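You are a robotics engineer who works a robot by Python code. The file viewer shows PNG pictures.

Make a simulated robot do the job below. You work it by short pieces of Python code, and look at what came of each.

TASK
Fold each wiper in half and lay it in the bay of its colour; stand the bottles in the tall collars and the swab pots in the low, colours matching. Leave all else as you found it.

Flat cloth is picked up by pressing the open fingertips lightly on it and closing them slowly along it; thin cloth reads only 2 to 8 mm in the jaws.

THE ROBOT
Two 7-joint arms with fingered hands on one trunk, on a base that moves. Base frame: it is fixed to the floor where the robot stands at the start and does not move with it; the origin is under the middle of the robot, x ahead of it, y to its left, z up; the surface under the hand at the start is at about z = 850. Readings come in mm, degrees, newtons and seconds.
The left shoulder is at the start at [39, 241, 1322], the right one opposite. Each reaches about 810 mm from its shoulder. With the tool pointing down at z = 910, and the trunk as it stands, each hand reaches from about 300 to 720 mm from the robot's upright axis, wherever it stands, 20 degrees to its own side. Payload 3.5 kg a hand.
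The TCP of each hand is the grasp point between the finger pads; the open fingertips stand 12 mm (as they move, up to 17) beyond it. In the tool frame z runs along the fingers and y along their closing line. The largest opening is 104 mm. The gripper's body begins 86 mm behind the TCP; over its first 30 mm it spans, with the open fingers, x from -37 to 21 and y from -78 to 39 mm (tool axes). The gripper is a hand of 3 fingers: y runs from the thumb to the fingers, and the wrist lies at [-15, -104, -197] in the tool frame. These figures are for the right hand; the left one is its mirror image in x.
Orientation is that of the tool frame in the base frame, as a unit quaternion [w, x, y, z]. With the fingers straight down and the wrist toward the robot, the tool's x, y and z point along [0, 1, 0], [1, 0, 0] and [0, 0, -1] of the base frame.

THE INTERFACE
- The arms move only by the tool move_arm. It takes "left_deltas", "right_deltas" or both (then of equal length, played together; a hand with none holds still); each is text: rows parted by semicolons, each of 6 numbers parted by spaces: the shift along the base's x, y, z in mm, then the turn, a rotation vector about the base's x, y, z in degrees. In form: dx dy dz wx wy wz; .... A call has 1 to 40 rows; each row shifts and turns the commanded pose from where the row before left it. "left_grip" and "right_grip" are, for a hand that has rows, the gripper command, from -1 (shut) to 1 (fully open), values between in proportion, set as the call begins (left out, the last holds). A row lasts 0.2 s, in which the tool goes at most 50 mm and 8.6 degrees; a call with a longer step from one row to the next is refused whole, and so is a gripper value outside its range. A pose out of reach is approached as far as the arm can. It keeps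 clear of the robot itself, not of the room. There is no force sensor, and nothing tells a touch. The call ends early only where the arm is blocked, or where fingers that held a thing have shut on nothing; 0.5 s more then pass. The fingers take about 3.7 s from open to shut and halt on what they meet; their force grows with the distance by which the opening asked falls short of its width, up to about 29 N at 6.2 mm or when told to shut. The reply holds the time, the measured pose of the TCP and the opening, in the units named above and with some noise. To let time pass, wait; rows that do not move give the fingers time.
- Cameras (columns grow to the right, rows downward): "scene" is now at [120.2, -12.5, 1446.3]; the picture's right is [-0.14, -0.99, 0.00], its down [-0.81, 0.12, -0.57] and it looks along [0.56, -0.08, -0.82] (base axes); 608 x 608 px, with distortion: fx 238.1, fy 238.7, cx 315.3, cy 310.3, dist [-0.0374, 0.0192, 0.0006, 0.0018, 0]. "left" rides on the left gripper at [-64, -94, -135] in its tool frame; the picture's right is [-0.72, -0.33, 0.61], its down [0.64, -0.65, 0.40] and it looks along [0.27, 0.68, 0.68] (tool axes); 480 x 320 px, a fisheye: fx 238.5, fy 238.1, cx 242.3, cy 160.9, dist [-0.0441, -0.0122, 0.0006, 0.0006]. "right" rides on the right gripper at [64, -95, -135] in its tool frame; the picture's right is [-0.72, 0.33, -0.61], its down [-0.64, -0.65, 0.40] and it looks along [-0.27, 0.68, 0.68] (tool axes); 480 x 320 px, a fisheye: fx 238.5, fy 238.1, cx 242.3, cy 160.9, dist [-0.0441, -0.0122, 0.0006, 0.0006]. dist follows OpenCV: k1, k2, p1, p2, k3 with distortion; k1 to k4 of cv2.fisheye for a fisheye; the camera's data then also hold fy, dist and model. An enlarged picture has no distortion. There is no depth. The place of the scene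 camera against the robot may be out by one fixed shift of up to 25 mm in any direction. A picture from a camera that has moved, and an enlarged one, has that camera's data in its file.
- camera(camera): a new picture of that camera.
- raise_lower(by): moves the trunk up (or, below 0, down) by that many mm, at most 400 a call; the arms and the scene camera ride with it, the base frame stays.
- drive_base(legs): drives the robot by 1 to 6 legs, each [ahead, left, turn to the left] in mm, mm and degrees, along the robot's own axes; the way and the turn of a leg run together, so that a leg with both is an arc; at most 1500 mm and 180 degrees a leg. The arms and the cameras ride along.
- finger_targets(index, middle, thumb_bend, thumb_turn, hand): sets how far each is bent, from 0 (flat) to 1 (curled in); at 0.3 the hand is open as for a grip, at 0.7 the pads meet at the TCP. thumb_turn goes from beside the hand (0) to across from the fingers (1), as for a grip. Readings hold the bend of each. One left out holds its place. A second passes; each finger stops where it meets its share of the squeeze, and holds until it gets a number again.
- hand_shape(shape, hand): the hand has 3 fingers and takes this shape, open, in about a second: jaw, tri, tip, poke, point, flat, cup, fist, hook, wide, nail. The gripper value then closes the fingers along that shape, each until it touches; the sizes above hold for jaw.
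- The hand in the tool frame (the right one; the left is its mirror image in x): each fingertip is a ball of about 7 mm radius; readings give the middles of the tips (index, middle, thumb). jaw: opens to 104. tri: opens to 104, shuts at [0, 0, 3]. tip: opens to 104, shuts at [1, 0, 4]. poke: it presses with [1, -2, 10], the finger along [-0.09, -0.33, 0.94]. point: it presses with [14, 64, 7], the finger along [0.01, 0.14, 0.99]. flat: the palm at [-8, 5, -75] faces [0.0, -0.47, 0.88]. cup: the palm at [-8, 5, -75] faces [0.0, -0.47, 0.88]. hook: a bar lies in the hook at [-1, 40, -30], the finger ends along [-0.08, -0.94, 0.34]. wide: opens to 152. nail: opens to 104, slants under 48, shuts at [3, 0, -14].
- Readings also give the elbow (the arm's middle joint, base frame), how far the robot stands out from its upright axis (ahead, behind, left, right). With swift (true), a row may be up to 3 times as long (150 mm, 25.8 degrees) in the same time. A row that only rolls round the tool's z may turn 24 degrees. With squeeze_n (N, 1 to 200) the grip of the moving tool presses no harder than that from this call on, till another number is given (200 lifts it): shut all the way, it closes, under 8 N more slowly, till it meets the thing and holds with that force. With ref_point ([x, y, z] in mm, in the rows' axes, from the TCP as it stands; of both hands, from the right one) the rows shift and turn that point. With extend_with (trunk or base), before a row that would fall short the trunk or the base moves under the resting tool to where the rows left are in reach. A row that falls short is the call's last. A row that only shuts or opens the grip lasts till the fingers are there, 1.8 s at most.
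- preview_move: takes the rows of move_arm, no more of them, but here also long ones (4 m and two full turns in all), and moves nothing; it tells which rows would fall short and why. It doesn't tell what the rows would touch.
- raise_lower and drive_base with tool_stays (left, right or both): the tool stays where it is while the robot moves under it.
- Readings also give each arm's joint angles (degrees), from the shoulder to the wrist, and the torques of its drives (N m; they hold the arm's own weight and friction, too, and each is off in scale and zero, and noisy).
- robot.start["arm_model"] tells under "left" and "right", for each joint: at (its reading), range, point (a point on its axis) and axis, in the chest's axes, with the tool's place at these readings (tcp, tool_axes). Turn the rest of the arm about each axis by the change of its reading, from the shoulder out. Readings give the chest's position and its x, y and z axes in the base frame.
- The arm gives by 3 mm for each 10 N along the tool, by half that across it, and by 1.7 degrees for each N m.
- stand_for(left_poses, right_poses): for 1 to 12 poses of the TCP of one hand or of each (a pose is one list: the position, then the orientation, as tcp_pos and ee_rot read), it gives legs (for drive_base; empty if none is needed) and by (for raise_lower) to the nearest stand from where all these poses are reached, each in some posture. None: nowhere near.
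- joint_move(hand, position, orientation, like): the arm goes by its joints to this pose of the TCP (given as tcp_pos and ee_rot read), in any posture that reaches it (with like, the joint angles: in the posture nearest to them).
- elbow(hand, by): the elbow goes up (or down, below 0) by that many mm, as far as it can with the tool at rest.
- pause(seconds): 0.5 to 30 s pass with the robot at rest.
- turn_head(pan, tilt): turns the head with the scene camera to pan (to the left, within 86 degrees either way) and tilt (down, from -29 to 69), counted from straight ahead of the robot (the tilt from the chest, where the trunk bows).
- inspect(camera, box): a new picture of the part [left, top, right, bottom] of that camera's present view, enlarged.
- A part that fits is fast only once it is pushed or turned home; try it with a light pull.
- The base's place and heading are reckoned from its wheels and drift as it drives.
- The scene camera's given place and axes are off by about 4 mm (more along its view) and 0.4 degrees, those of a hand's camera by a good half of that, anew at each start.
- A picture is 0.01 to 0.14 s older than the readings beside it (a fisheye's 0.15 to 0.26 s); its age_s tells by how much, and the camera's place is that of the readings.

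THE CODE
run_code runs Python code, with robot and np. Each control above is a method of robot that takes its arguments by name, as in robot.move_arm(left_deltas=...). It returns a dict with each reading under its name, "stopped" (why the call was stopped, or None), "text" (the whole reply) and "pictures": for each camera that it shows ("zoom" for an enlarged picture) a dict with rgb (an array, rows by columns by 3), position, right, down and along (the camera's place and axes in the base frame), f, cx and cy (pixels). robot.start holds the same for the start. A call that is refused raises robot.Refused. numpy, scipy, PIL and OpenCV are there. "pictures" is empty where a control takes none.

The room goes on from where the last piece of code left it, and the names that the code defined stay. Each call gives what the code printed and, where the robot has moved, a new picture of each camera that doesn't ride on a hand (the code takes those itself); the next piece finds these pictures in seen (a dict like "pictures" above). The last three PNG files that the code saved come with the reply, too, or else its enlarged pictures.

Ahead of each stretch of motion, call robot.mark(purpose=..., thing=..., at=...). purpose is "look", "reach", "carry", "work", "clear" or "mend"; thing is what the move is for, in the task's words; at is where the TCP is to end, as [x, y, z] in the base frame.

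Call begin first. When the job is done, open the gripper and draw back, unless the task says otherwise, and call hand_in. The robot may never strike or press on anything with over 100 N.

Request:
begin()

```text
The code runs in /workdir/runs/start0.
time_s: 0.0
left_tcp_pos: [446.2, 140.1, 1080.1]
left_ee_rot: [0.001, 0.707, 0.707, 0.001]
left_opening: 103.6
left_shape: jaw
left_bend: [0.3, 0.3, 0.3, 0.97]
left_fingertips: [[-6.5, 58.4, 2.6], [10.5, 59.1, 3.7], [0.1, -58.8, 1.8]]
left_joint angles: [59.6, 38.6, -61.7, 125.4, 35.3, -97.7, 68.6]
left_joint torques: [10.58, 2.03, 5.92, 2.32, -0.65, 0.18, -0.02]
left_elbow: [256.0, 409.0, 1195.0]
right_tcp_pos: [511.2, -258.2, 1057.2]
right_ee_rot: [0.001, 0.706, 0.708, 0.001]
right_opening: 103.6
right_shape: jaw
right_bend: [0.3, 0.3, 0.3, 0.97]
right_fingertips: [[5.2, 58.1, 2.8], [-10.7, 59.1, 3.6], [0.4, -59.3, 1.3]]
right_joint angles: [30.9, 22.2, -11.0, 111.3, 19.8, -96.8, 17.7]
right_joint torques: [10.45, 2.71, 3.69, 3.74, -0.09, 0.64, 0.01]
right_elbow: [195.0, -349.0, 1087.0]
trunk travel left (down, up): [-418.0, 336.0]
robot x, y, heading: [1.5, -0.5, -0.0]
stands out: [590.0, 240.0, 480.0, 420.0]
chest position: [19.0, -0.0, 1323.5]
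chest axes: [[0.9986, 0.0, -0.0528], [0.0, 1.0, 0.0], [0.0528, 0.0, 0.9986]]
head pan, tilt: [-8.3, 55.4]
at 0 s; pictures: scene
```

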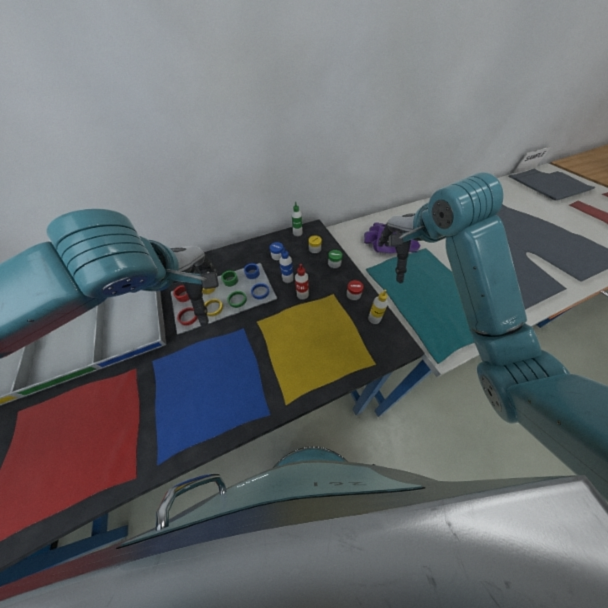

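```python
print(robot.start.keys())
for k,v in robot.start.items():
    if k not in('pictures','text'): print(k,v)
p=robot.start['pictures']['scene']
print({k:v for k,v in p.items() if k!='rgb'})
r=robot.inspect(camera='scene',box=[160,180,400,420])
print({k:v for k,v in r['pictures']['zoom'].items() if k!='rgb'}, r['pictures']['zoom']['rgb'].shape)
r=robot.inspect(camera='scene',box=[0,260,290,550])
```

```text
dict_keys(['stopped', 'text', 'time_s', 'left_tcp_pos', 'left_ee_rot', 'left_opening', 'left_shape', 'left_bend', 'left_fingertips', 'left_joint angles', 'left_joint torques', 'left_elbow', 'right_tcp_pos', 'right_ee_rot', 'right_opening', 'right_shape', 'right_bend', 'right_fingertips', 'right_joint angles', 'right_joint torques', 'right_elbow', 'trunk travel left (down, up)', 'robot x, y, heading', 'stands out', 'chest position', 'chest axes', 'head pan, tilt', 'pictures', 'arm_model'])
stopped None
time_s 0.0
left_tcp_pos [446.2, 140.1, 1080.1]
left_ee_rot [0.001, 0.707, 0.707, 0.001]
left_opening 103.6
left_shape jaw
left_bend [0.3, 0.3, 0.3, 0.97]
left_fingertips [[-6.5, 58.4, 2.6], [10.5, 59.1, 3.7], [0.1, -58.8, 1.8]]
left_joint angles [59.6, 38.6, -61.7, 125.4, 35.3, -97.7, 68.6]
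left_joint torques [10.58, 2.03, 5.92, 2.32, -0.65, 0.18, -0.02]
left_elbow [256.0, 409.0, 1195.0]
right_tcp_pos [511.2, -258.2, 1057.2]
right_ee_rot [0.001, 0.706, 0.708, 0.001]
right_opening 103.6
right_shape jaw
right_bend [0.3, 0.3, 0.3, 0.97]
right_fingertips [[5.2, 58.1, 2.8], [-10.7, 59.1, 3.6], [0.4, -59.3, 1.3]]
right_joint angles [30.9, 22.2, -11.0, 111.3, 19.8, -96.8, 17.7]
right_joint torques [10.45, 2.71, 3.69, 3.74, -0.09, 0.64, 0.01]
right_elbow [195.0, -349.0, 1087.0]
trunk travel left (down, up) [-418.0, 336.0]
robot x, y, heading [1.5, -0.5, -0.0]
stands out [590.0, 240.0, 480.0, 420.0]
chest position [19.0, -0.0, 1323.5]
chest axes [[0.9986, 0.0, -0.0528], [0.0, 1.0, 0.0], [0.0528, 0.0, 0.9986]]
head pan, tilt [-8.3, 55.4]
arm_model {'left': {'at': [59.59, 38.58, -61.73, 125.44, 35.27, -97.72, 68.6], 'range': [[-66.0, 170.0], [-23.0, 147.0], [-147.0, 147.0], [2.0, 144.0], [-164.0, 164.0], [-115.0, 115.0], [-172.0, 172.0]], 'point': [[20.0, 173.5, 0.0], [20.0, 240.5, 0.0], [81.0, 296.9, -35.8], [243.8, 408.8, -115.6], [288.5, 329.8, -92.7], [324.5, 155.1, -29.2], [359.9, 155.1, -71.3]], 'axis': [[0.0, -1.0, 0.0], [0.5061, 0.0, 0.8625], [-0.6742, -0.6237, 0.3956], [-0.191, -0.3703, -0.9091], [-0.1904, 0.9225, -0.3357], [-0.7119, -0.3652, -0.5998], [-0.6443, -0.0002, 0.7648]], 'slides': [False, False, False, False, False, False, False], 'tcp': [439.5, 140.1, -220.5], 'tool_axes': [[-0.0005, 1.0, -0.0001], [0.9985, 0.0005, 0.0542], [0.0542, 0.0, -0.9985]]}, 'right': {'at': [30.88, 22.21, -11.05, 111.32, 19.79, -96.79, 17.66], 'range': [[-66.0, 170.0], [-23.0, 147.0], [-147.0, 147.0], [2.0, 144.0], [-164.0, 164.0], [-115.0, 115.0], [-172.0, 172.0]], 'point': [[20.0, -173.5, 0.0], [20.0, -240.5, 0.0], [63.0, -274.7, -71.9], [188.6, -349.4, -227.0], [268.1, -330.7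, -181.2], [390.5, -273.4, -48.7], [425.9, -273.4, -90.7]], 'axis': [[0.0, -1.0, 0.0], [-0.8582, 0.0, -0.5132], [0.4752, -0.378, -0.7946], [-0.026, -0.9086, 0.4168], [0.6466, 0.3027, 0.7002], [0.2337, -0.9524, 0.1959], [0.6446, 0.0009, -0.7645]], 'slides': [False, False, False, False, False, False, False], 'tcp': [505.5, -258.2, -239.9], 'tool_axes': [[-0.0018, 1.0, -0.0003], [0.9985, 0.0018, 0.0547], [0.0547, -0.0002, -0.9985]]}}
{'position': array([ 120.2,  -12.5, 1446.3]), 'right': array([-0.1445, -0.9895,  0.    ]), 'down': array([-0.8148,  0.119 , -0.5674]), 'along': array([ 0.5614, -0.082 , -0.8235]), 'f': 238.1, 'cx': 315.3, 'cy': 310.3, 'fy': 238.7, 'dist': array([-0.0374,  0.0192,  0.0006,  0.0018,  0.    ]), 'model': 'radial', 'age_s': 0.113}
{'position': array([ 120.2,  -12.5, 1446.3]), 'right': array([-0.1445, -0.9895,  0.    ]), 'down': array([-0.8148,  0.119 , -0.5674]), 'along': array([ 0.5614, -0.082 , -0.8235]), 'f': 592.2, 'cx': 395.1, 'cy': 330.5, 'age_s': 0.113} (608, 608, 3)
at 0 s; pictures: 002_zoom.png, 003_zoom.png
```

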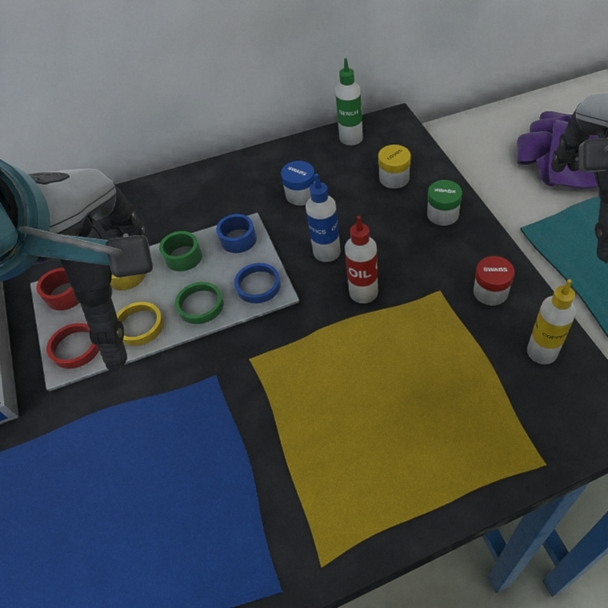

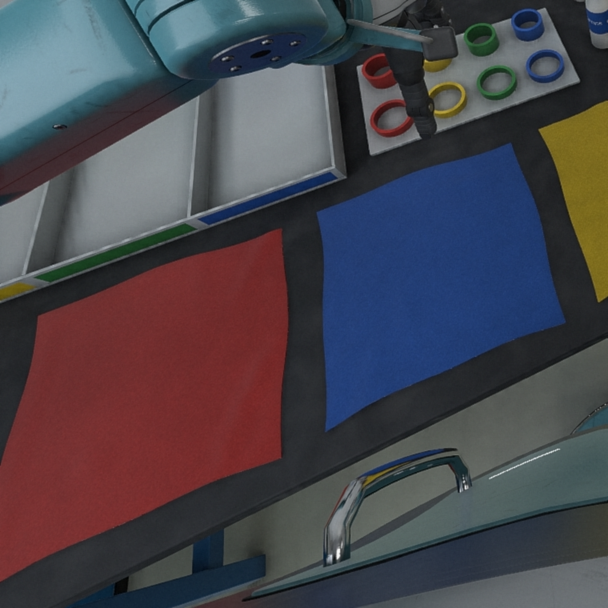

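```python
import cv2, pickle
from PIL import Image
from scipy.spatial.transform import Rotation as Rot
def save(p,name,s=1):
    im=p['rgb'] if isinstance(p,dict) else p
    if s!=1: im=cv2.resize(im,None,fx=s,fy=s,interpolation=cv2.INTER_CUBIC)
    Image.fromarray(im).save(name)
def ray(p,u,v):
    fx=p['f']; fy=p.get('fy',fx)
    K=np.array([[fx,0,p['cx']],[0,fy,p['cy']],[0,0,1.]])
    pt=np.array([[[u,v]]],float)
    if 'dist' in p and p['dist'] is not None:
        if len(p['dist'])==4: n=cv2.fisheye.undistortPoints(pt,K,np.array(p['dist'],float))[0,0]
        else: n=cv2.undistortPointsIter(pt,K,np.array(p['dist'],float),None,None,(3,50,1e-9))[0,0]
    else: n=[(u-p['cx'])/fx,(v-p['cy'])/fy]
    d=n[0]*np.array(p['right'])+n[1]*np.array(p['down'])+np.array(p['along'])
    return np.array(p['position'],float),d/np.linalg.norm(d)
def onz(p,u,v,z=850):
    o,d=ray(p,u,v); return o+d*(z-o[2])/d[2]
def proj(p,X):
    X=np.atleast_2d(np.array(X,float))-p['position']
    c=np.stack([X@p['right'],X@p['down'],X@p['along']],1)
    fx=p['f']; fy=p.get('fy',fx)
    K=np.array([[fx,0,p['cx']],[0,fy,p['cy']],[0,0,1.]])
    if 'dist' in p and p['dist'] is not None:
        if len(p['dist'])==4:
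            r=np.hypot(c[:,0],c[:,1]); th=np.arctan2(r,c[:,2]); k=p['dist']
            td=th*(1+k[0]*th**2+k[1]*th**4+k[2]*th**6+k[3]*th**8)
            return np.stack([fx*td*c[:,0]/np.maximum(r,1e-9)+p['cx'],fy*td*c[:,1]/np.maximum(r,1e-9)+p['cy']],1)
        x=c[:,0]/c[:,2];y=c[:,1]/c[:,2];r2=x*x+y*y;k1,k2,p1,p2,k3=p['dist']
        f=1+k1*r2+k2*r2**2+k3*r2**3
        xd=x*f+2*p1*x*y+p2*(r2+2*x*x); yd=y*f+p1*(r2+2*y*y)+2*p2*x*y
        return np.stack([fx*xd+p['cx'],fy*yd+p['cy']],1)
    return np.stack([fx*c[:,0]/c[:,2]+p['cx'],fy*c[:,1]/c[:,2]+p['cy']],1)
def tri(obs):
    A=np.zeros((3,3));b=np.zeros(3);R=[]
    for p,u,v in obs:
        o,d=ray(p,u,v);M=np.eye(3)-np.outer(d,d);A+=M;b+=M@o;R.append((o,M))
    X=np.linalg.solve(A,b)
    return X,[float(np.linalg.norm(M@(X-o))) for o,M in R]
def cam(c): return robot.camera(camera=c)['pictures'][c]
def zoom(c,box): return robot.inspect(camera=c,box=[int(b) for b in box])['pictures']['zoom']
S0=robot.start['pictures']['scene']
Z0a=zoom('scene',[160,180,400,420])
Z0b=zoom('scene',[260,190,400,330])
Z0c=zoom('scene',[160,240,290,350])
L0=cam('left');R0=cam('right')
save(L0,'L0.png',2);save(R0,'R0.png',2)
robot.mark(purpose='look',thing='wipers and bays',at=[446,140,1080])
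r=robot.turn_head(pan=35,tilt=50)
print(r['text'])
```

```text
time_s: 1.5
left_tcp_pos: [446.2, 140.1, 1080.1]
left_ee_rot: [0.001, 0.707, 0.707, 0.001]
left_opening: 103.6
left_shape: jaw
left_bend: [0.3, 0.3, 0.3, 0.97]
left_fingertips: [[-6.5, 58.4, 2.6], [10.5, 59.1, 3.7], [0.1, -58.8, 1.8]]
left_joint angles: [59.6, 38.6, -61.7, 125.4, 35.3, -97.7, 68.6]
left_joint torques: [10.31, 2.06, 6.38, 2.42, -0.62, 0.17, 0.02]
left_elbow: [256.0, 409.0, 1195.0]
right_tcp_pos: [511.2, -258.2, 1057.2]
right_ee_rot: [0.001, 0.706, 0.708, 0.001]
right_opening: 103.6
right_shape: jaw
right_bend: [0.3, 0.3, 0.3, 0.97]
right_fingertips: [[5.2, 58.1, 2.8], [-10.7, 59.1, 3.6], [0.4, -59.3, 1.3]]
right_joint angles: [30.9, 22.2, -11.0, 111.3, 19.8, -96.8, 17.7]
right_joint torques: [10.42, 2.68, 3.56, 3.63, -0.08, 0.61, 0.02]
right_elbow: [195.0, -349.0, 1087.0]
trunk travel left (down, up): [-418.0, 336.0]
robot x, y, heading: [1.5, -0.5, -0.0]
stands out: [590.0, 240.0, 480.0, 420.0]
chest position: [19.0, -0.0, 1323.5]
chest axes: [[0.9986, 0.0, -0.0528], [0.0, 1.0, 0.0], [0.0528, 0.0, 0.9986]]
head pan, tilt: [34.9, 49.9]
at 2 s; pictures: scene, L0.png, R0.png
```

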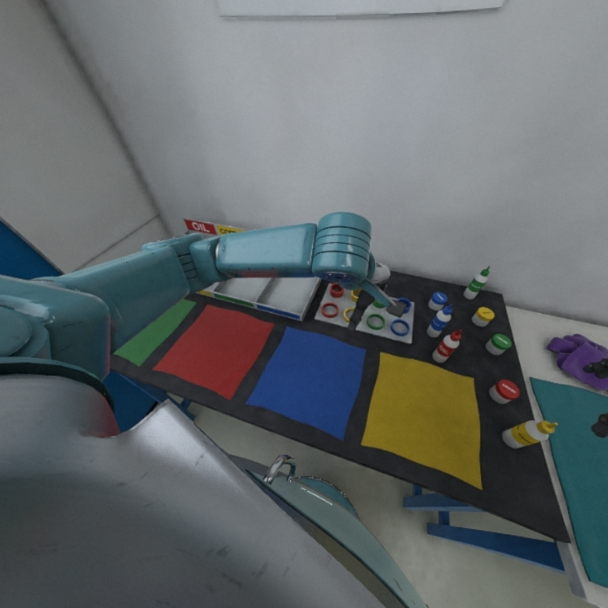

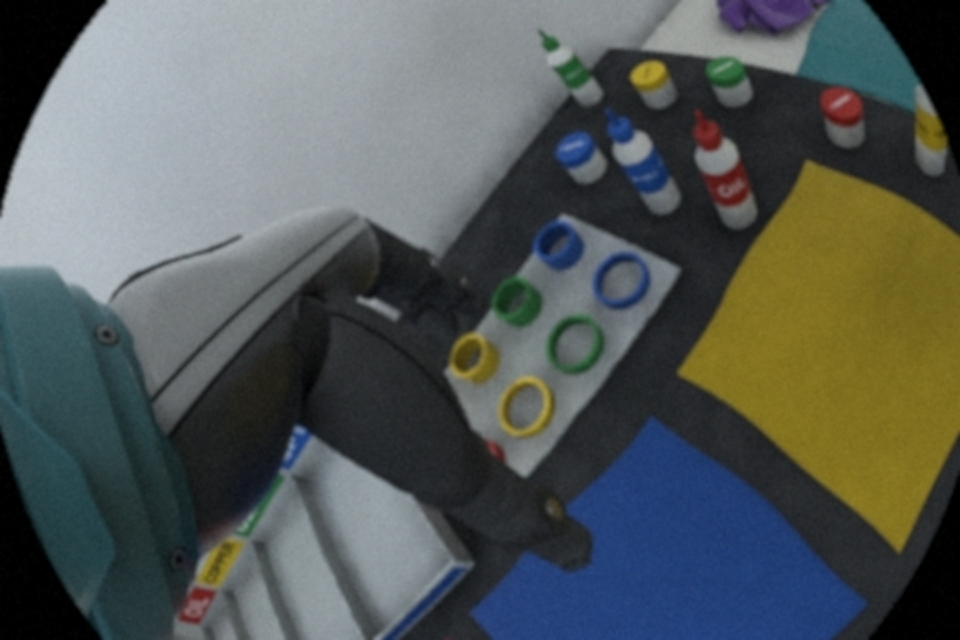

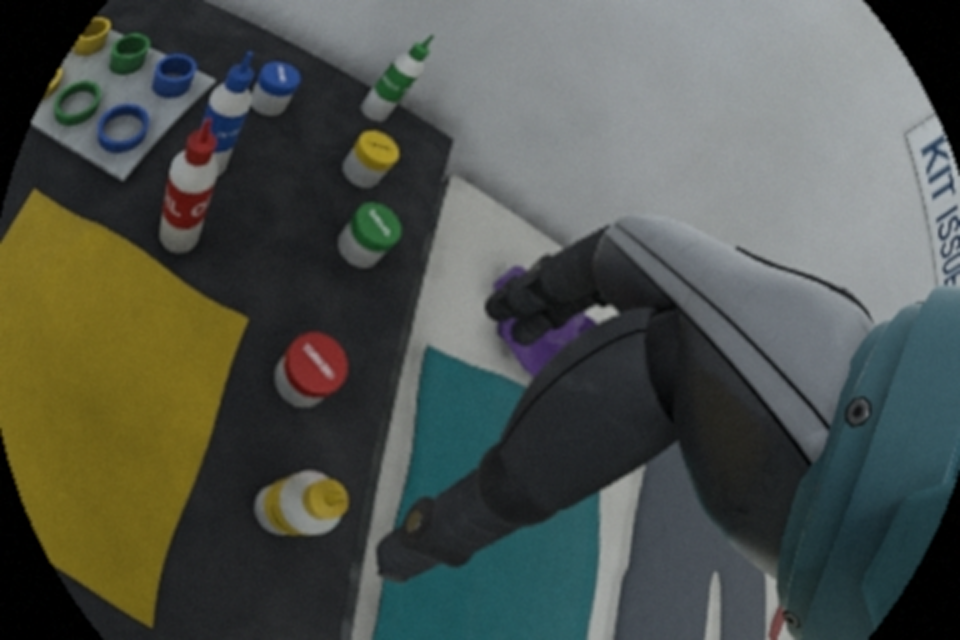

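```python
S1=seen['scene']
print({k:v for k,v in S1.items() if k!='rgb'})
Z1a=zoom('scene',[90,200,330,440])
Z1b=zoom('scene',[300,240,580,520])
def top(p,x0,x1,y0,y1,z=850,s=1.0):
    xs=np.arange(x1,x0,-1/s);ys=np.arange(y1,y0,-1/s)
    Y,X=np.meshgrid(ys,xs)
    P=np.stack([X.ravel(),Y.ravel(),np.full(X.size,z)],1)
    uv=proj(p,P).astype(np.float32)
    bad=((P-p['position'])@p['along'])<=10
    uv[bad]=-1
    return cv2.remap(p['rgb'],uv[:,0].reshape(X.shape),uv[:,1].reshape(X.shape),cv2.INTER_CUBIC)
def grid(im,x0,x1,y0,y1,s=1.0,step=100):
    im=im.copy()
    for x in np.arange(np.ceil(x0/step)*step,x1,step):
        r=int((x1-x)*s);cv2.line(im,(0,r),(im.shape[1],r),(255,255,255),1);cv2.putText(im,str(int(x)),(2,r-2),0,0.4,(255,0,255),1)
    for y in np.arange(np.ceil(y0/step)*step,y1,step):
        c=int((y1-y)*s);cv2.line(im,(c,0),(c,im.shape[0]),(255,255,255),1);cv2.putText(im,str(int(y)),(c+2,12),0,0.4,(255,0,255),1)
    return im
b=(100,900,-400,1200)
save(grid(top(S1,*b,s=.8),*b,s=.8),'top1.png')
save(Z1a,'Z1a.png',1.5);save(Z1b,'Z1b.png',1.5)
```

```text
{'position': array([ 111.6,   53.8, 1454.9]), 'right': array([ 0.5722, -0.8201,  0.    ]), 'down': array([-0.6275, -0.4378, -0.6439]), 'along': array([ 0.5281,  0.3685, -0.7651]), 'f': 238.1, 'cx': 315.3, 'cy': 310.3, 'fy': 238.7, 'dist': array([-0.0374,  0.0192,  0.0006,  0.0018,  0.    ]), 'model': 'radial', 'age_s': 0.107}
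at 2 s; pictures: top1.png, Z1a.png, Z1b.png
```

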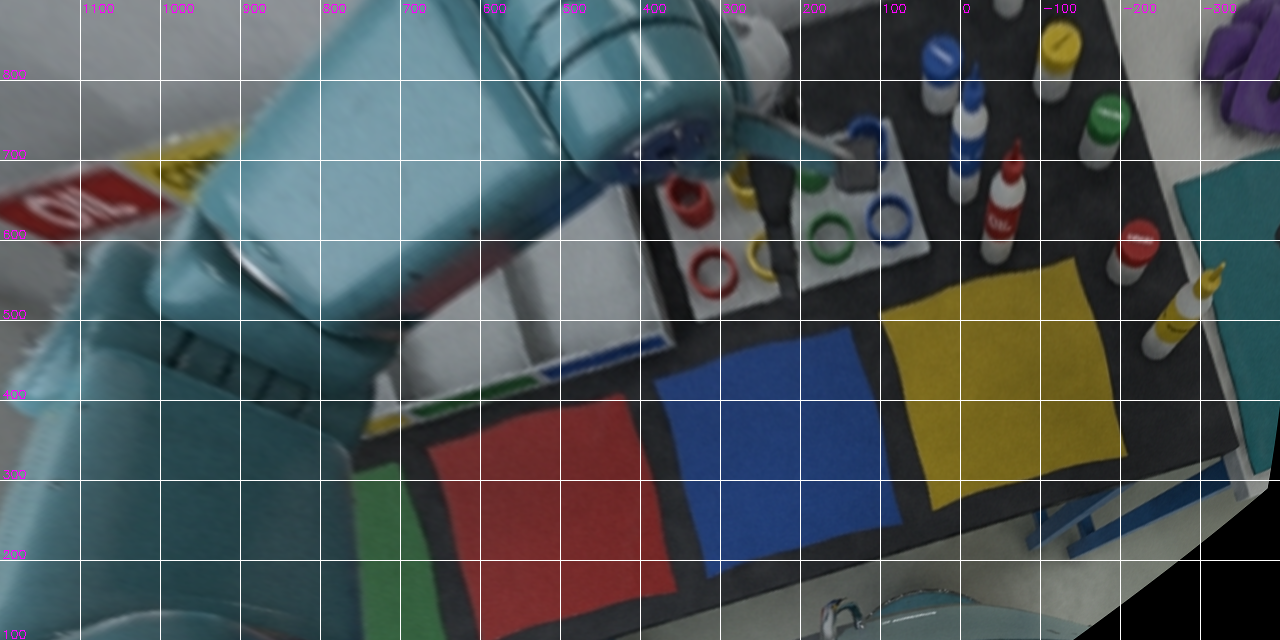

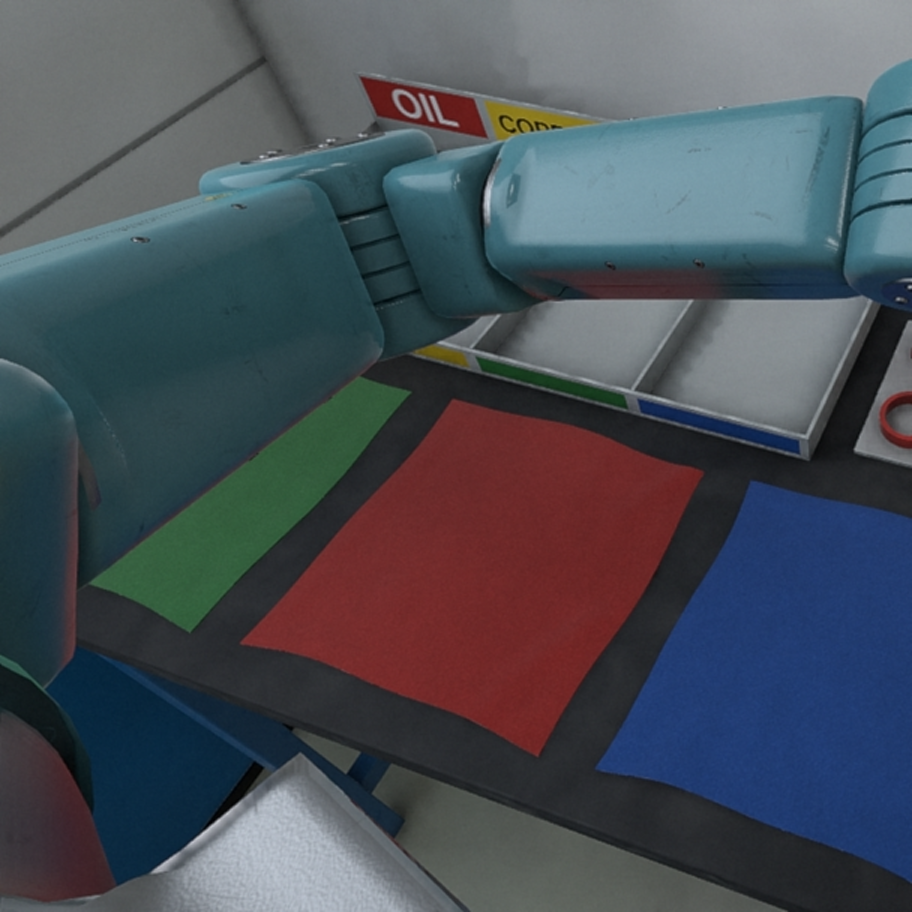

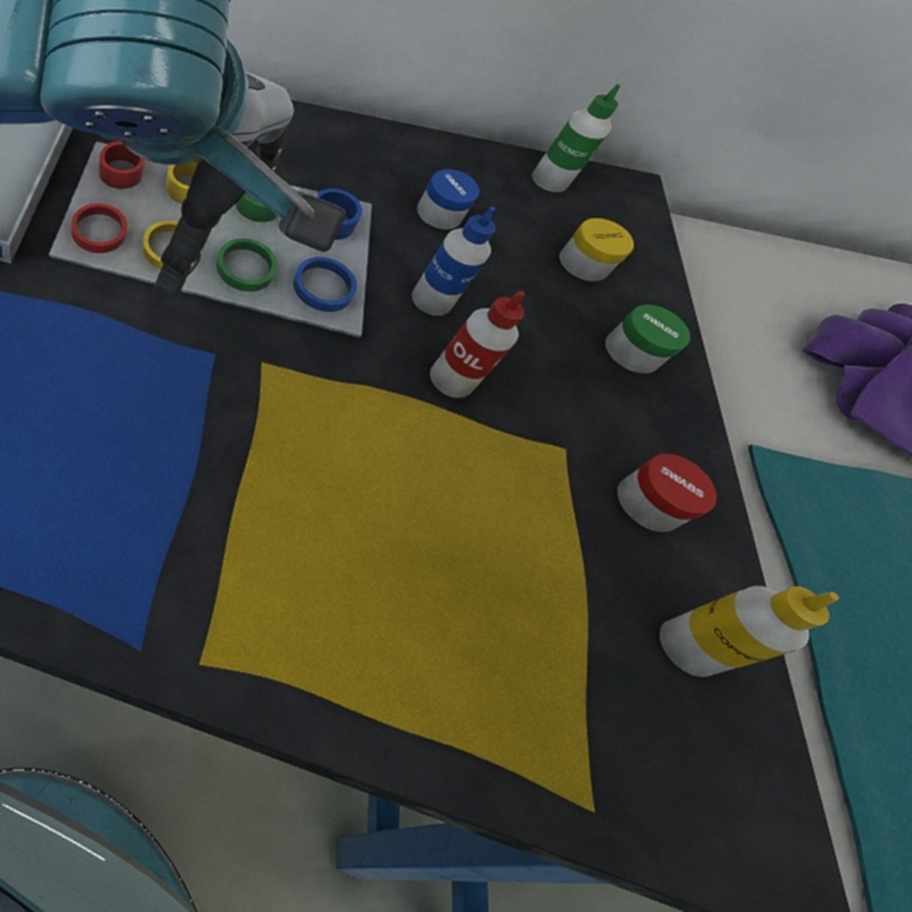

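```python
def cmask(rgb,col):
    h=cv2.cvtColor(cv2.GaussianBlur(rgb,(0,0),1.2),cv2.COLOR_RGB2HSV).astype(int)
    H,S,V=h[...,0],h[...,1],h[...,2]
    if col=='y': m=(H>18)&(H<34)&(S>120)&(V>70)
    if col=='b': m=(H>102)&(H<120)&(S>120)&(V>65)
    if col=='r': m=((H<8)|(H>172))&(S>110)&(V>70)
    if col=='g': m=(H>50)&(H<80)&(S>75)&(V>60)
    return m.astype(np.uint8)
def zat(c,p,X,half=50):
    u,v=proj(p,X)[0]
    H,W=p['rgb'].shape[:2]
    hx=half*W/H
    if not(0<=u<W and 0<=v<H): return None
    l=np.clip(u-hx,0,W-2*hx);t=np.clip(v-half,0,H-2*half)
    return zoom(c,[l,t,l+2*hx,t+2*half])
def onz_many(p,uv,z):
    uv=np.array(uv,float)
    assert 'dist' not in p
    d=((uv[:,0]-p['cx'])/p['f'])[:,None]*p['right']+((uv[:,1]-p['cy'])/p['f'])[:,None]*p['down']+p['along']
    return p['position']+d*((z-p['position'][2])/d[:,2])[:,None]
def corner(zp,col,X,dirn,z=850,rad=45):
    m=cmask(zp['rgb'],col)
    m=cv2.morphologyEx(m,cv2.MORPH_OPEN,np.ones((3,3),np.uint8))
    n,lab,st,_=cv2.connectedComponentsWithStats(m)
    if n<2: return None
    m=lab==(1+np.argmax(st[1:,4]))
    vv,uu=np.nonzero(m);uv=np.stack([uu,vv],1)
    P=onz_many(zp,uv,z)
    ok=np.linalg.norm(P[:,:2]-np.array(X[:2]),axis=1)<rad
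    if ok.sum()<5: return None
    s=P[ok,:2]@np.array(dirn);i=np.argsort(-s)[:4]
    return uv[ok][i].mean(0)
a=np.radians(14.5);U=np.array([np.cos(a),np.sin(a)]);V=np.array([-np.sin(a),np.cos(a)])
F={'yFL':('y',[510,99],U+V),'yFR':('y',[578,-143],U-V),'yNL':('y',[262,35],-U+V),'yNR':('y',[330,-208],-U-V),
   'bFL':('b',[425,382],U+V),'bFR':('b',[492,138],U-V),'bNR':('b',[245,73],-U-V),'bNL':('b',[178,316],-U+V),
   'rFR':('r',[408,420],U-V),'rFL':('r',[338,665],U+V),'rNR':('r',[160,355],-U-V),'rNL':('r',[95,600],-U+V)}
obs={}
for k,(col,X,d) in F.items():
    X3=X+[850];obs[k]={}
    for c,p in(('scene',S1),('left',L0),('right',R0)):
        zp=zat(c,p,X3,50 if c=='scene' else 35)
        if zp is None: continue
        uv=corner(zp,col,X3,d)
        if uv is None: continue
        obs[k][c]=(zp,uv[0],uv[1])
        print(k,c,uv.round(1),onz(zp,*uv).round(1))
```

```text
yFL scene [299.8 309.2] [507.7  99.4 850. ]
yFL left [207.  181.5] [524.7  87.2 850. ]
yFL right [113.5 398. ] [520.   90.2 850. ]
yFR scene [306.5 307. ] [ 576.1 -142.2  850. ]
yFR left [149.5 274.2] [ 592.8 -151.5  850. ]
yFR right [313.8 238.8] [ 587.9 -149.8  850. ]
yNL scene [309.2 307.2] [262.3  33.  850. ]
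yNL left [312.5 116. ] [281.7  21.2 850. ]
yNR scene [310.2 308.8] [ 330.9 -209.1  850. ]
yNR right [279.5 173.2] [ 343.4 -216.6  850. ]
bFL scene [310.5 312.2] [423.4 380.7 850. ]
bFL left [261.2 323.2] [440.2 365.9 850. ]
bFR scene [300.5 305. ] [491.1 139.1 850. ]
bFR left [206.5 171. ] [508.2 126.2 850. ]
bNR scene [314.  304.5] [246.3  71.7 850. ]
bNR left [279.8 171.5] [265.5  59.5 850. ]
bNL scene [310.  303.5] [178.  314.6 850. ]
rFR scene [304.8 310.5] [406.7 420.4 850. ]
rFL scene [316.2 308.2] [338.9 662.2 850. ]
rNR scene [313.5 306.8] [161.6 353.1 850. ]
rNL scene [307.  316.5] [ 93.3 595.5 850. ]
at 2 s; pictures: 031_zoom.png, 032_zoom.png, 033_zoom.png
```

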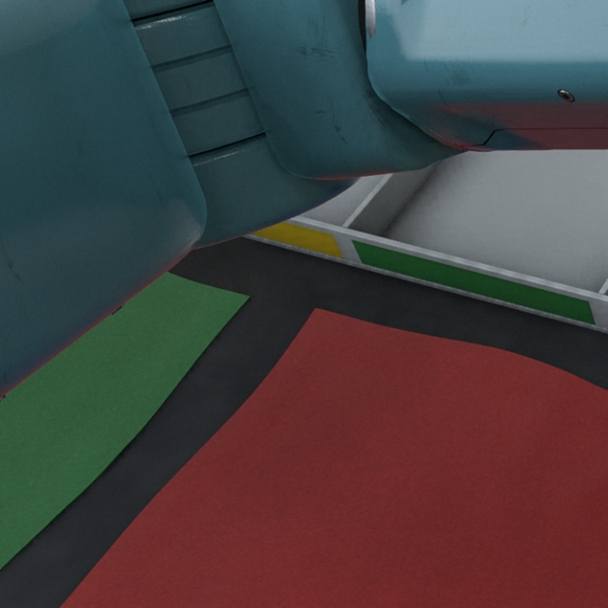

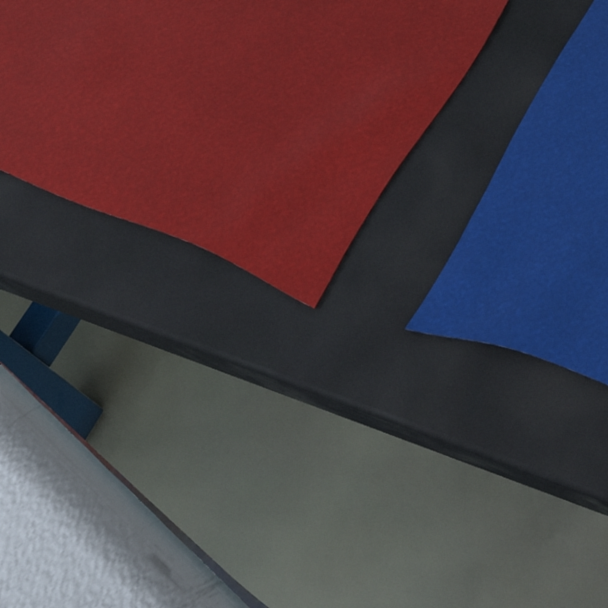

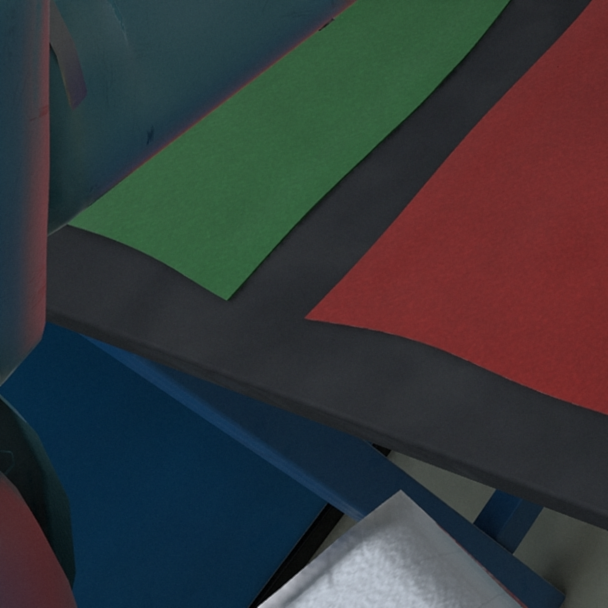

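```python
from scipy.optimize import least_squares
def adj(p,sh,rv=(0,0,0)):
    # sh in base axes, rv (deg) in camera axes
    q=dict(p);M=np.stack([p['right'],p['down'],p['along']],1)@Rot.from_rotvec(np.radians(rv)).as_matrix()
    q['right'],q['down'],q['along']=M[:,0],M[:,1],M[:,2];q['position']=p['position']+np.array(sh);return q
keys=[k for k in obs if len(obs[k])>1]
def res(x):
    cs={'scene':(x[0:3],x[3:6]),'left':(x[6:9],x[9:12]),'right':(x[12:15],x[15:18])};z=x[18]
    r=[*(x[0:3]/15),*(x[3:6]/.3),*(x[6:9]/1.5),*(x[9:12]/.17),*(x[12:15]/1.5),*(x[15:18]/.17),(z-852)/10]
    for i,k in enumerate(keys):
        for c,(zp,u,v) in obs[k].items():
            P=onz(adj(zp,*cs[c]),u,v,z);r+=list((P[:2]-x[19+2*i:21+2*i])/0.8)
    return np.array(r)
x0=np.r_[np.zeros(18),851,np.concatenate([F[k][1] for k in keys])]
s=least_squares(res,x0);print(s.x[:19].round(2),s.cost);C=np.linalg.inv(s.jac.T@s.jac);print(np.sqrt(np.diag(C))[:19].round(2))
print(dict(zip(keys,s.x[19:].reshape(-1,2).round(1).tolist())))
def q2R(q): return Rot.from_quat([q[1],q[2],q[3],q[0]]).as_matrix()
st=robot.start
out=[]
for h in('left','right'):
    T=np.array(st[h+'_tcp_pos'])+np.array(st[h+'_fingertips'])@q2R(st[h+'_ee_rot']).T
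    zp=zat('scene',S1,T[2],30)
    if zp is None: continue
    im=zp['rgb'].copy()
    for P in T:
        u,v=proj(zp,P)[0];cv2.circle(im,(int(u),int(v)),3,(255,0,0),-1)
        u,v=proj(adj(zp,s.x[0:3],s.x[3:6]),P)[0];cv2.circle(im,(int(u),int(v)),int(7*zp['f']/np.linalg.norm(P-zp['position'])),(0,255,0),1)
    out.append(im)
save(np.hstack(out),'tips.png')
```

```text
[ 1.9480e+01 -1.1640e+01 -7.7900e+00  5.0000e-02  4.0000e-02 -2.0000e-02
 -1.5500e+00 -1.0000e-02  5.7000e-01 -2.0000e-02  1.2000e-01  7.0000e-02
  1.3500e+00  1.2000e-01 -5.3000e-01  7.0000e-02  7.0000e-02  2.0000e-02
  8.5371e+02] 3.535658577891791
[3.73 2.97 3.19 0.26 0.21 0.16 1.28 1.45 1.24 0.15 0.15 0.14 1.28 1.46
 1.24 0.15 0.16 0.14 3.44]
{'yFL': [520.8, 86.8], 'yFR': [587.9, -150.2], 'yNL': [279.8, 21.6], 'yNR': [346.6, -216.1], 'bFL': [437.7, 362.9], 'bFR': [504.5, 125.5], 'bNR': [264.0, 59.6]}
at 2 s; pictures: tips.png
```

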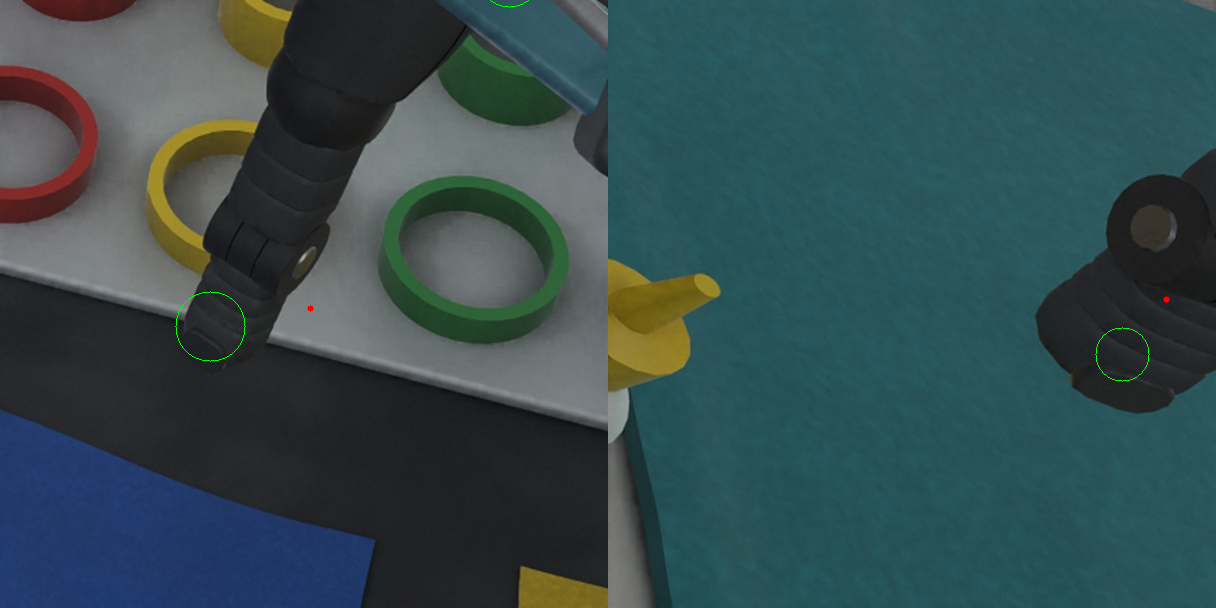

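```python
SH=s.x[0:3].copy();SR=s.x[3:6].copy()
A=lambda p: adj(p,SH,SR)
ang=15.3
def setang(d):
    global ang,U,V,RT
    ang=d;a=np.radians(d);U=np.array([np.cos(a),np.sin(a),0]);V=np.array([-np.sin(a),np.cos(a),0]);RT=np.stack([U,V,[0,0,1]],1)
setang(15.3)
T2B=lambda P: np.array(P,float)@RT.T
B2T=lambda P: np.array(P,float)@RT
def topT(p,x0,x1,y0,y1,z=853,s=1.0):
    xs=np.arange(x1,x0,-1/s);ys=np.arange(y1,y0,-1/s)
    Y,X=np.meshgrid(ys,xs)
    P=T2B(np.stack([X.ravel(),Y.ravel(),np.full(X.size,z)],1))
    uv=proj(p,P).astype(np.float32)
    bad=((P-p['position'])@p['along'])<=10
    uv[bad]=-1
    return cv2.remap(p['rgb'],uv[:,0].reshape(X.shape),uv[:,1].reshape(X.shape),cv2.INTER_CUBIC)
b=(150,950,-500,1100)
save(grid(topT(A(S1),*b,s=.8),*b,s=.8),'top1.png')
Zt=zoom('scene',[220,240,330,350]);save(Zt,'Zt.png',1.5)
Zl=zat('left',L0,[540,480,860],75);save(Zl,'Zl.png',2)
print(Zl['rgb'].shape)
```

```text
(480, 480, 3)
at 2 s; pictures: top1.png, Zt.png, Zl.png
```

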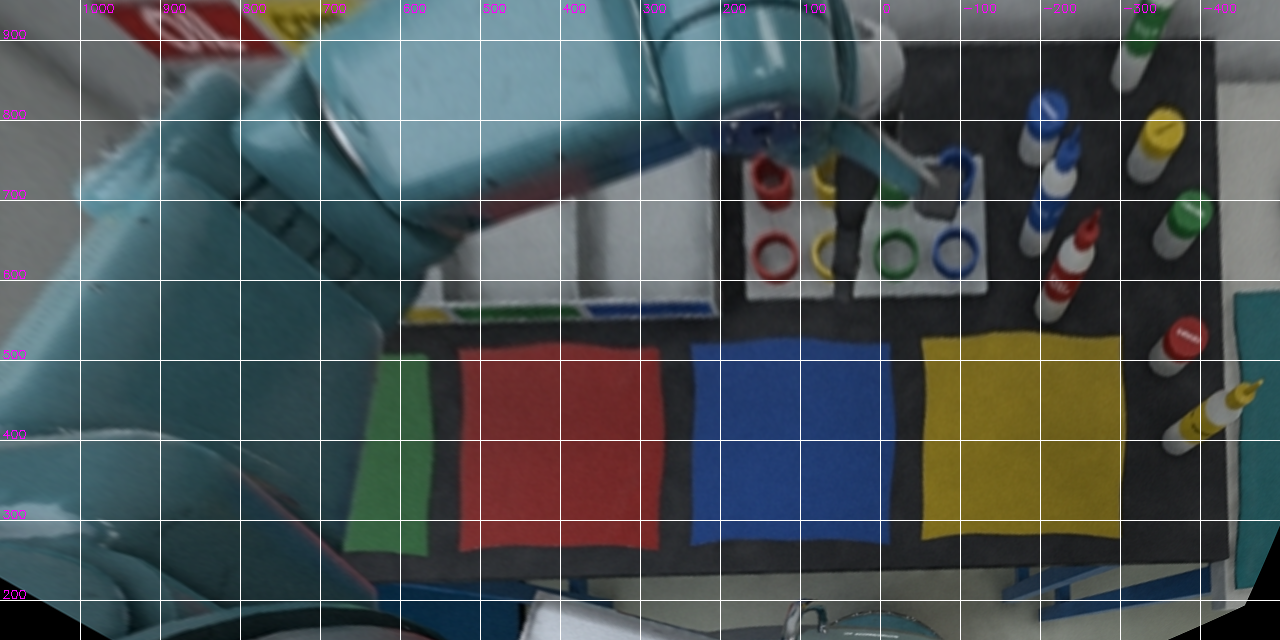

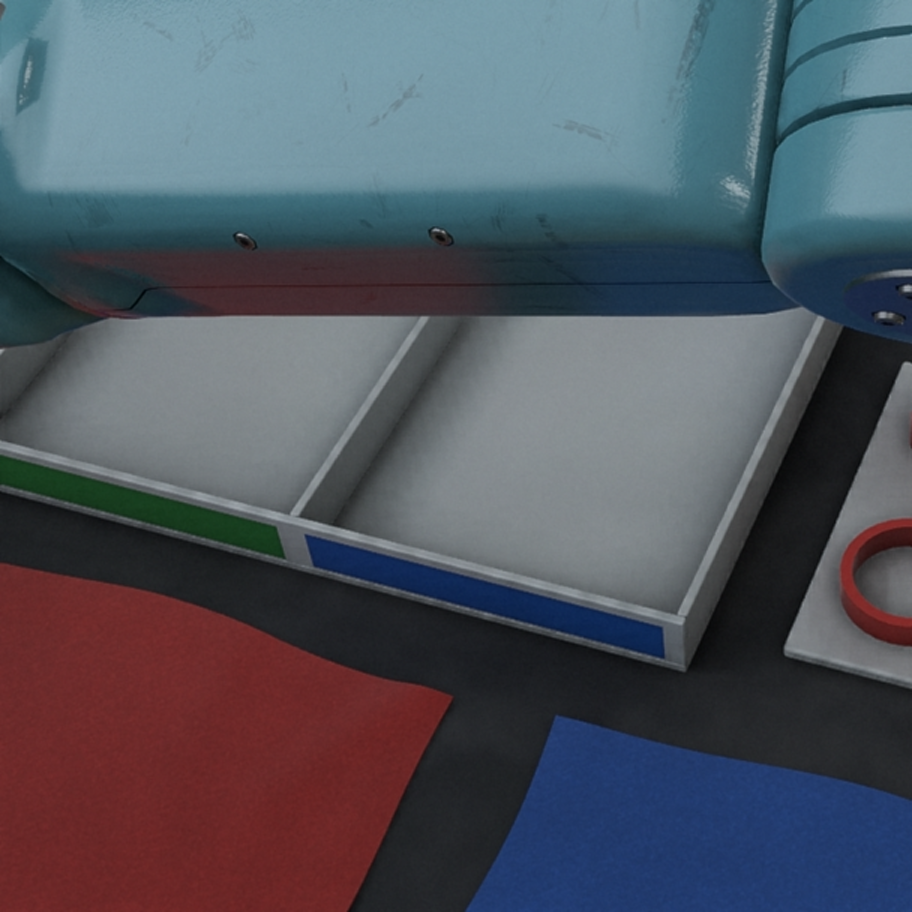

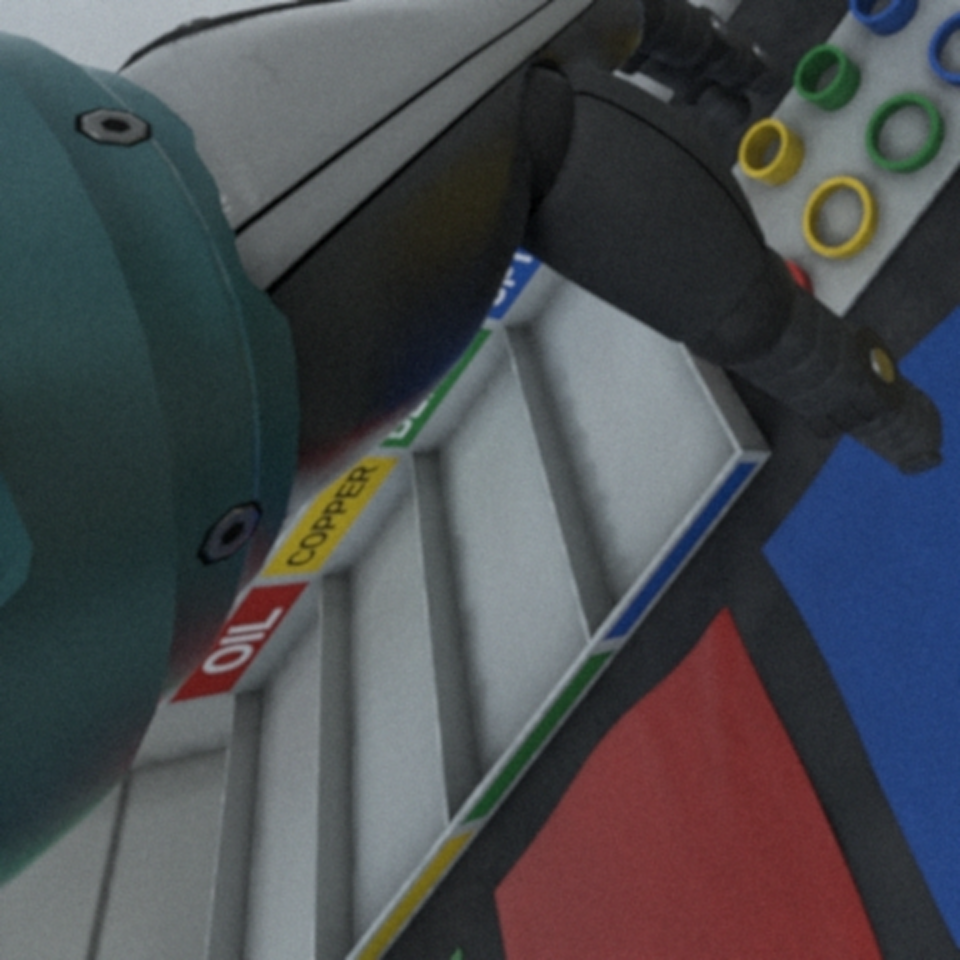

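```python
setang(16.85)
LA=lambda p: adj(p,s.x[6:9],s.x[9:12]); RA=lambda p: adj(p,s.x[12:15],s.x[15:18])
zt=A(Zt);zl=LA(Zl)
b0=onz(zt,686/1.5,669/1.5,851);print('front right bottom',B2T(b0))
for z in(875,880,885,890): print(z,B2T(onz(zt,684/1.5,617/1.5,z)))
print(tri([(zt,684/1.5,617/1.5),(zl,745/2,452/2)]), tri([(zt,295/1.5,517/1.5),(zl,592/2,645/2)]))
for n,(u,v) in dict(fr=(745,452),d1f=(592,645),d1b=(507,328),d2f=(450,828),d2b=(413,453),d3b=(323,577),d4b=(236,695),d3m=(317,950),d4m=(207,950)).items():
    print(n,B2T(onz(zl,u/2,v/2,881)).round(1))
for n,(u,v) in dict(redTL=(172,702),redTR=(260,587),redBL=(232,692),redBR=(306,584)).items():
    o,d=ray(zl,u/2,v/2);o=B2T(o);d=B2T(d);print(n,(o+d*(865-o[0])/d[0]).round())
for k in obs:
    zp,u,v=obs[k]['scene'];print(k,B2T(onz(A(zp),u,v,853)).round(1))
```

```text
front right bottom [561.96622305 182.55767577 851.        ]
875 [567.91675313 184.50043131 875.        ]
880 [564.15655157 182.90855402 880.        ]
885 [560.39635001 181.31667672 885.        ]
890 [556.63614845 179.72479943 890.        ]
(array([481.18370685, 333.64757525, 885.41400783]), [2.438488970217887, 2.438488970218009]) (array([436.66409089, 488.91599136, 884.1377121 ]), [1.297040403011903, 1.2970404030119573])
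fr [557.3 180.8 881. ]
d1f [560.1 343.6 881. ]
d1b [843.9 340.9 881. ]
d2f [561.1 504.1 881. ]
d2b [848.2 503.3 881. ]
d3b [848.  665.1 881. ]
d4b [849.8 826.7 881. ]
d3m [585.7 663.1 881. ]
d4m [669.5 829.3 881. ]
redTL [865. 844. 927.]
redTR [865. 694. 922.]
redBL [865. 847. 877.]
redBR [865. 697. 881.]
yFL [523.9 -68.  853. ]
yFR [ 519.4 -314.8  853. ]
yNL [274.  -60.4 853. ]
yNR [ 269.6 -307.7  853. ]
bFL [524.7 220.7 853. ]
bFR [519.6 -25.9 853. ]
bNR [270.1 -19.5 853. ]
bNL [275.1 228.3 853. ]
rFR [520.3 262.7 853. ]
rFL [525.4 509.3 853. ]
rNR [270.6 269.1 853. ]
rNL [275.4 516.4 853. ]
at 2 s; pictures: none, as the robot has not moved
```

```python
def Rtool(yaw,tilt=0,roll=0):
    # yaw: direction of tool y (thumb->fingers) in table frame, deg from U toward V; tilt: fingers lean toward +y_tool; roll: lean about tool y
    a=np.radians(yaw+ang);y=np.array([np.cos(a),np.sin(a),0]);z=np.array([0,0,-1.]);x=np.cross(y,z)
    R=np.stack([x,y,z],1)
    return R@Rot.from_euler('x',-tilt,degrees=True).as_matrix()@Rot.from_euler('y',roll,degrees=True).as_matrix()
def R2q(R):
    q=Rot.from_matrix(R).as_quat();return [float(q[3]),*map(float,q[:3])]
def pose(Pt,R): return [*map(float,T2B(Pt)),*R2q(R)]
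def sf(l=None,r=None):
    kw={}
    if l: kw['left_poses']=l
    if r: kw['right_poses']=r
    o=robot.stand_for(**kw);return o['text']
print(Rtool(0,30).round(2))
print(sf([pose([800,263,865],Rtool(-90))],[pose([610,263,865],Rtool(90))]))
print(sf([pose([610,263,865],Rtool(-90))],[pose([800,263,865],Rtool(90))]))
print(sf([pose([800,263,865],Rtool(0))]))
print(sf([pose([705,263,865],Rtool(0))]))
print(sf([pose([705,263,865],Rtool(-90))]))
print(sf(None,[pose([850,-330,930],Rtool(0,40))]))
print(sf([pose([492,101,860],Rtool(-90))],[pose([302,101,860],Rtool(90))]))
Zb=zoom('scene',[200,400,400,600])
save(S0['rgb'][420:560,130:450],'S0b.png',3);save(Zb,'Zb.png')
```

```text
[[-0.29  0.83  0.48]
 [ 0.96  0.25  0.14]
 [ 0.    0.5  -0.87]]
legs: None
by: None
legs: None
by: None
legs: [[150.0, 0.0, 0.0]]
by: -100.0
legs: []
by: -200.0
legs: [[75.0, 150.0, 0.0], [0.0, 0.0, -15.0]]
by: -100.0
legs: [[150.0, 0.0, 0.0], [0.0, 0.0, 30.0]]
by: -100.0
legs: []
by: -100.0
at 2 s; pictures: scene, S0b.png, Zb.png
```

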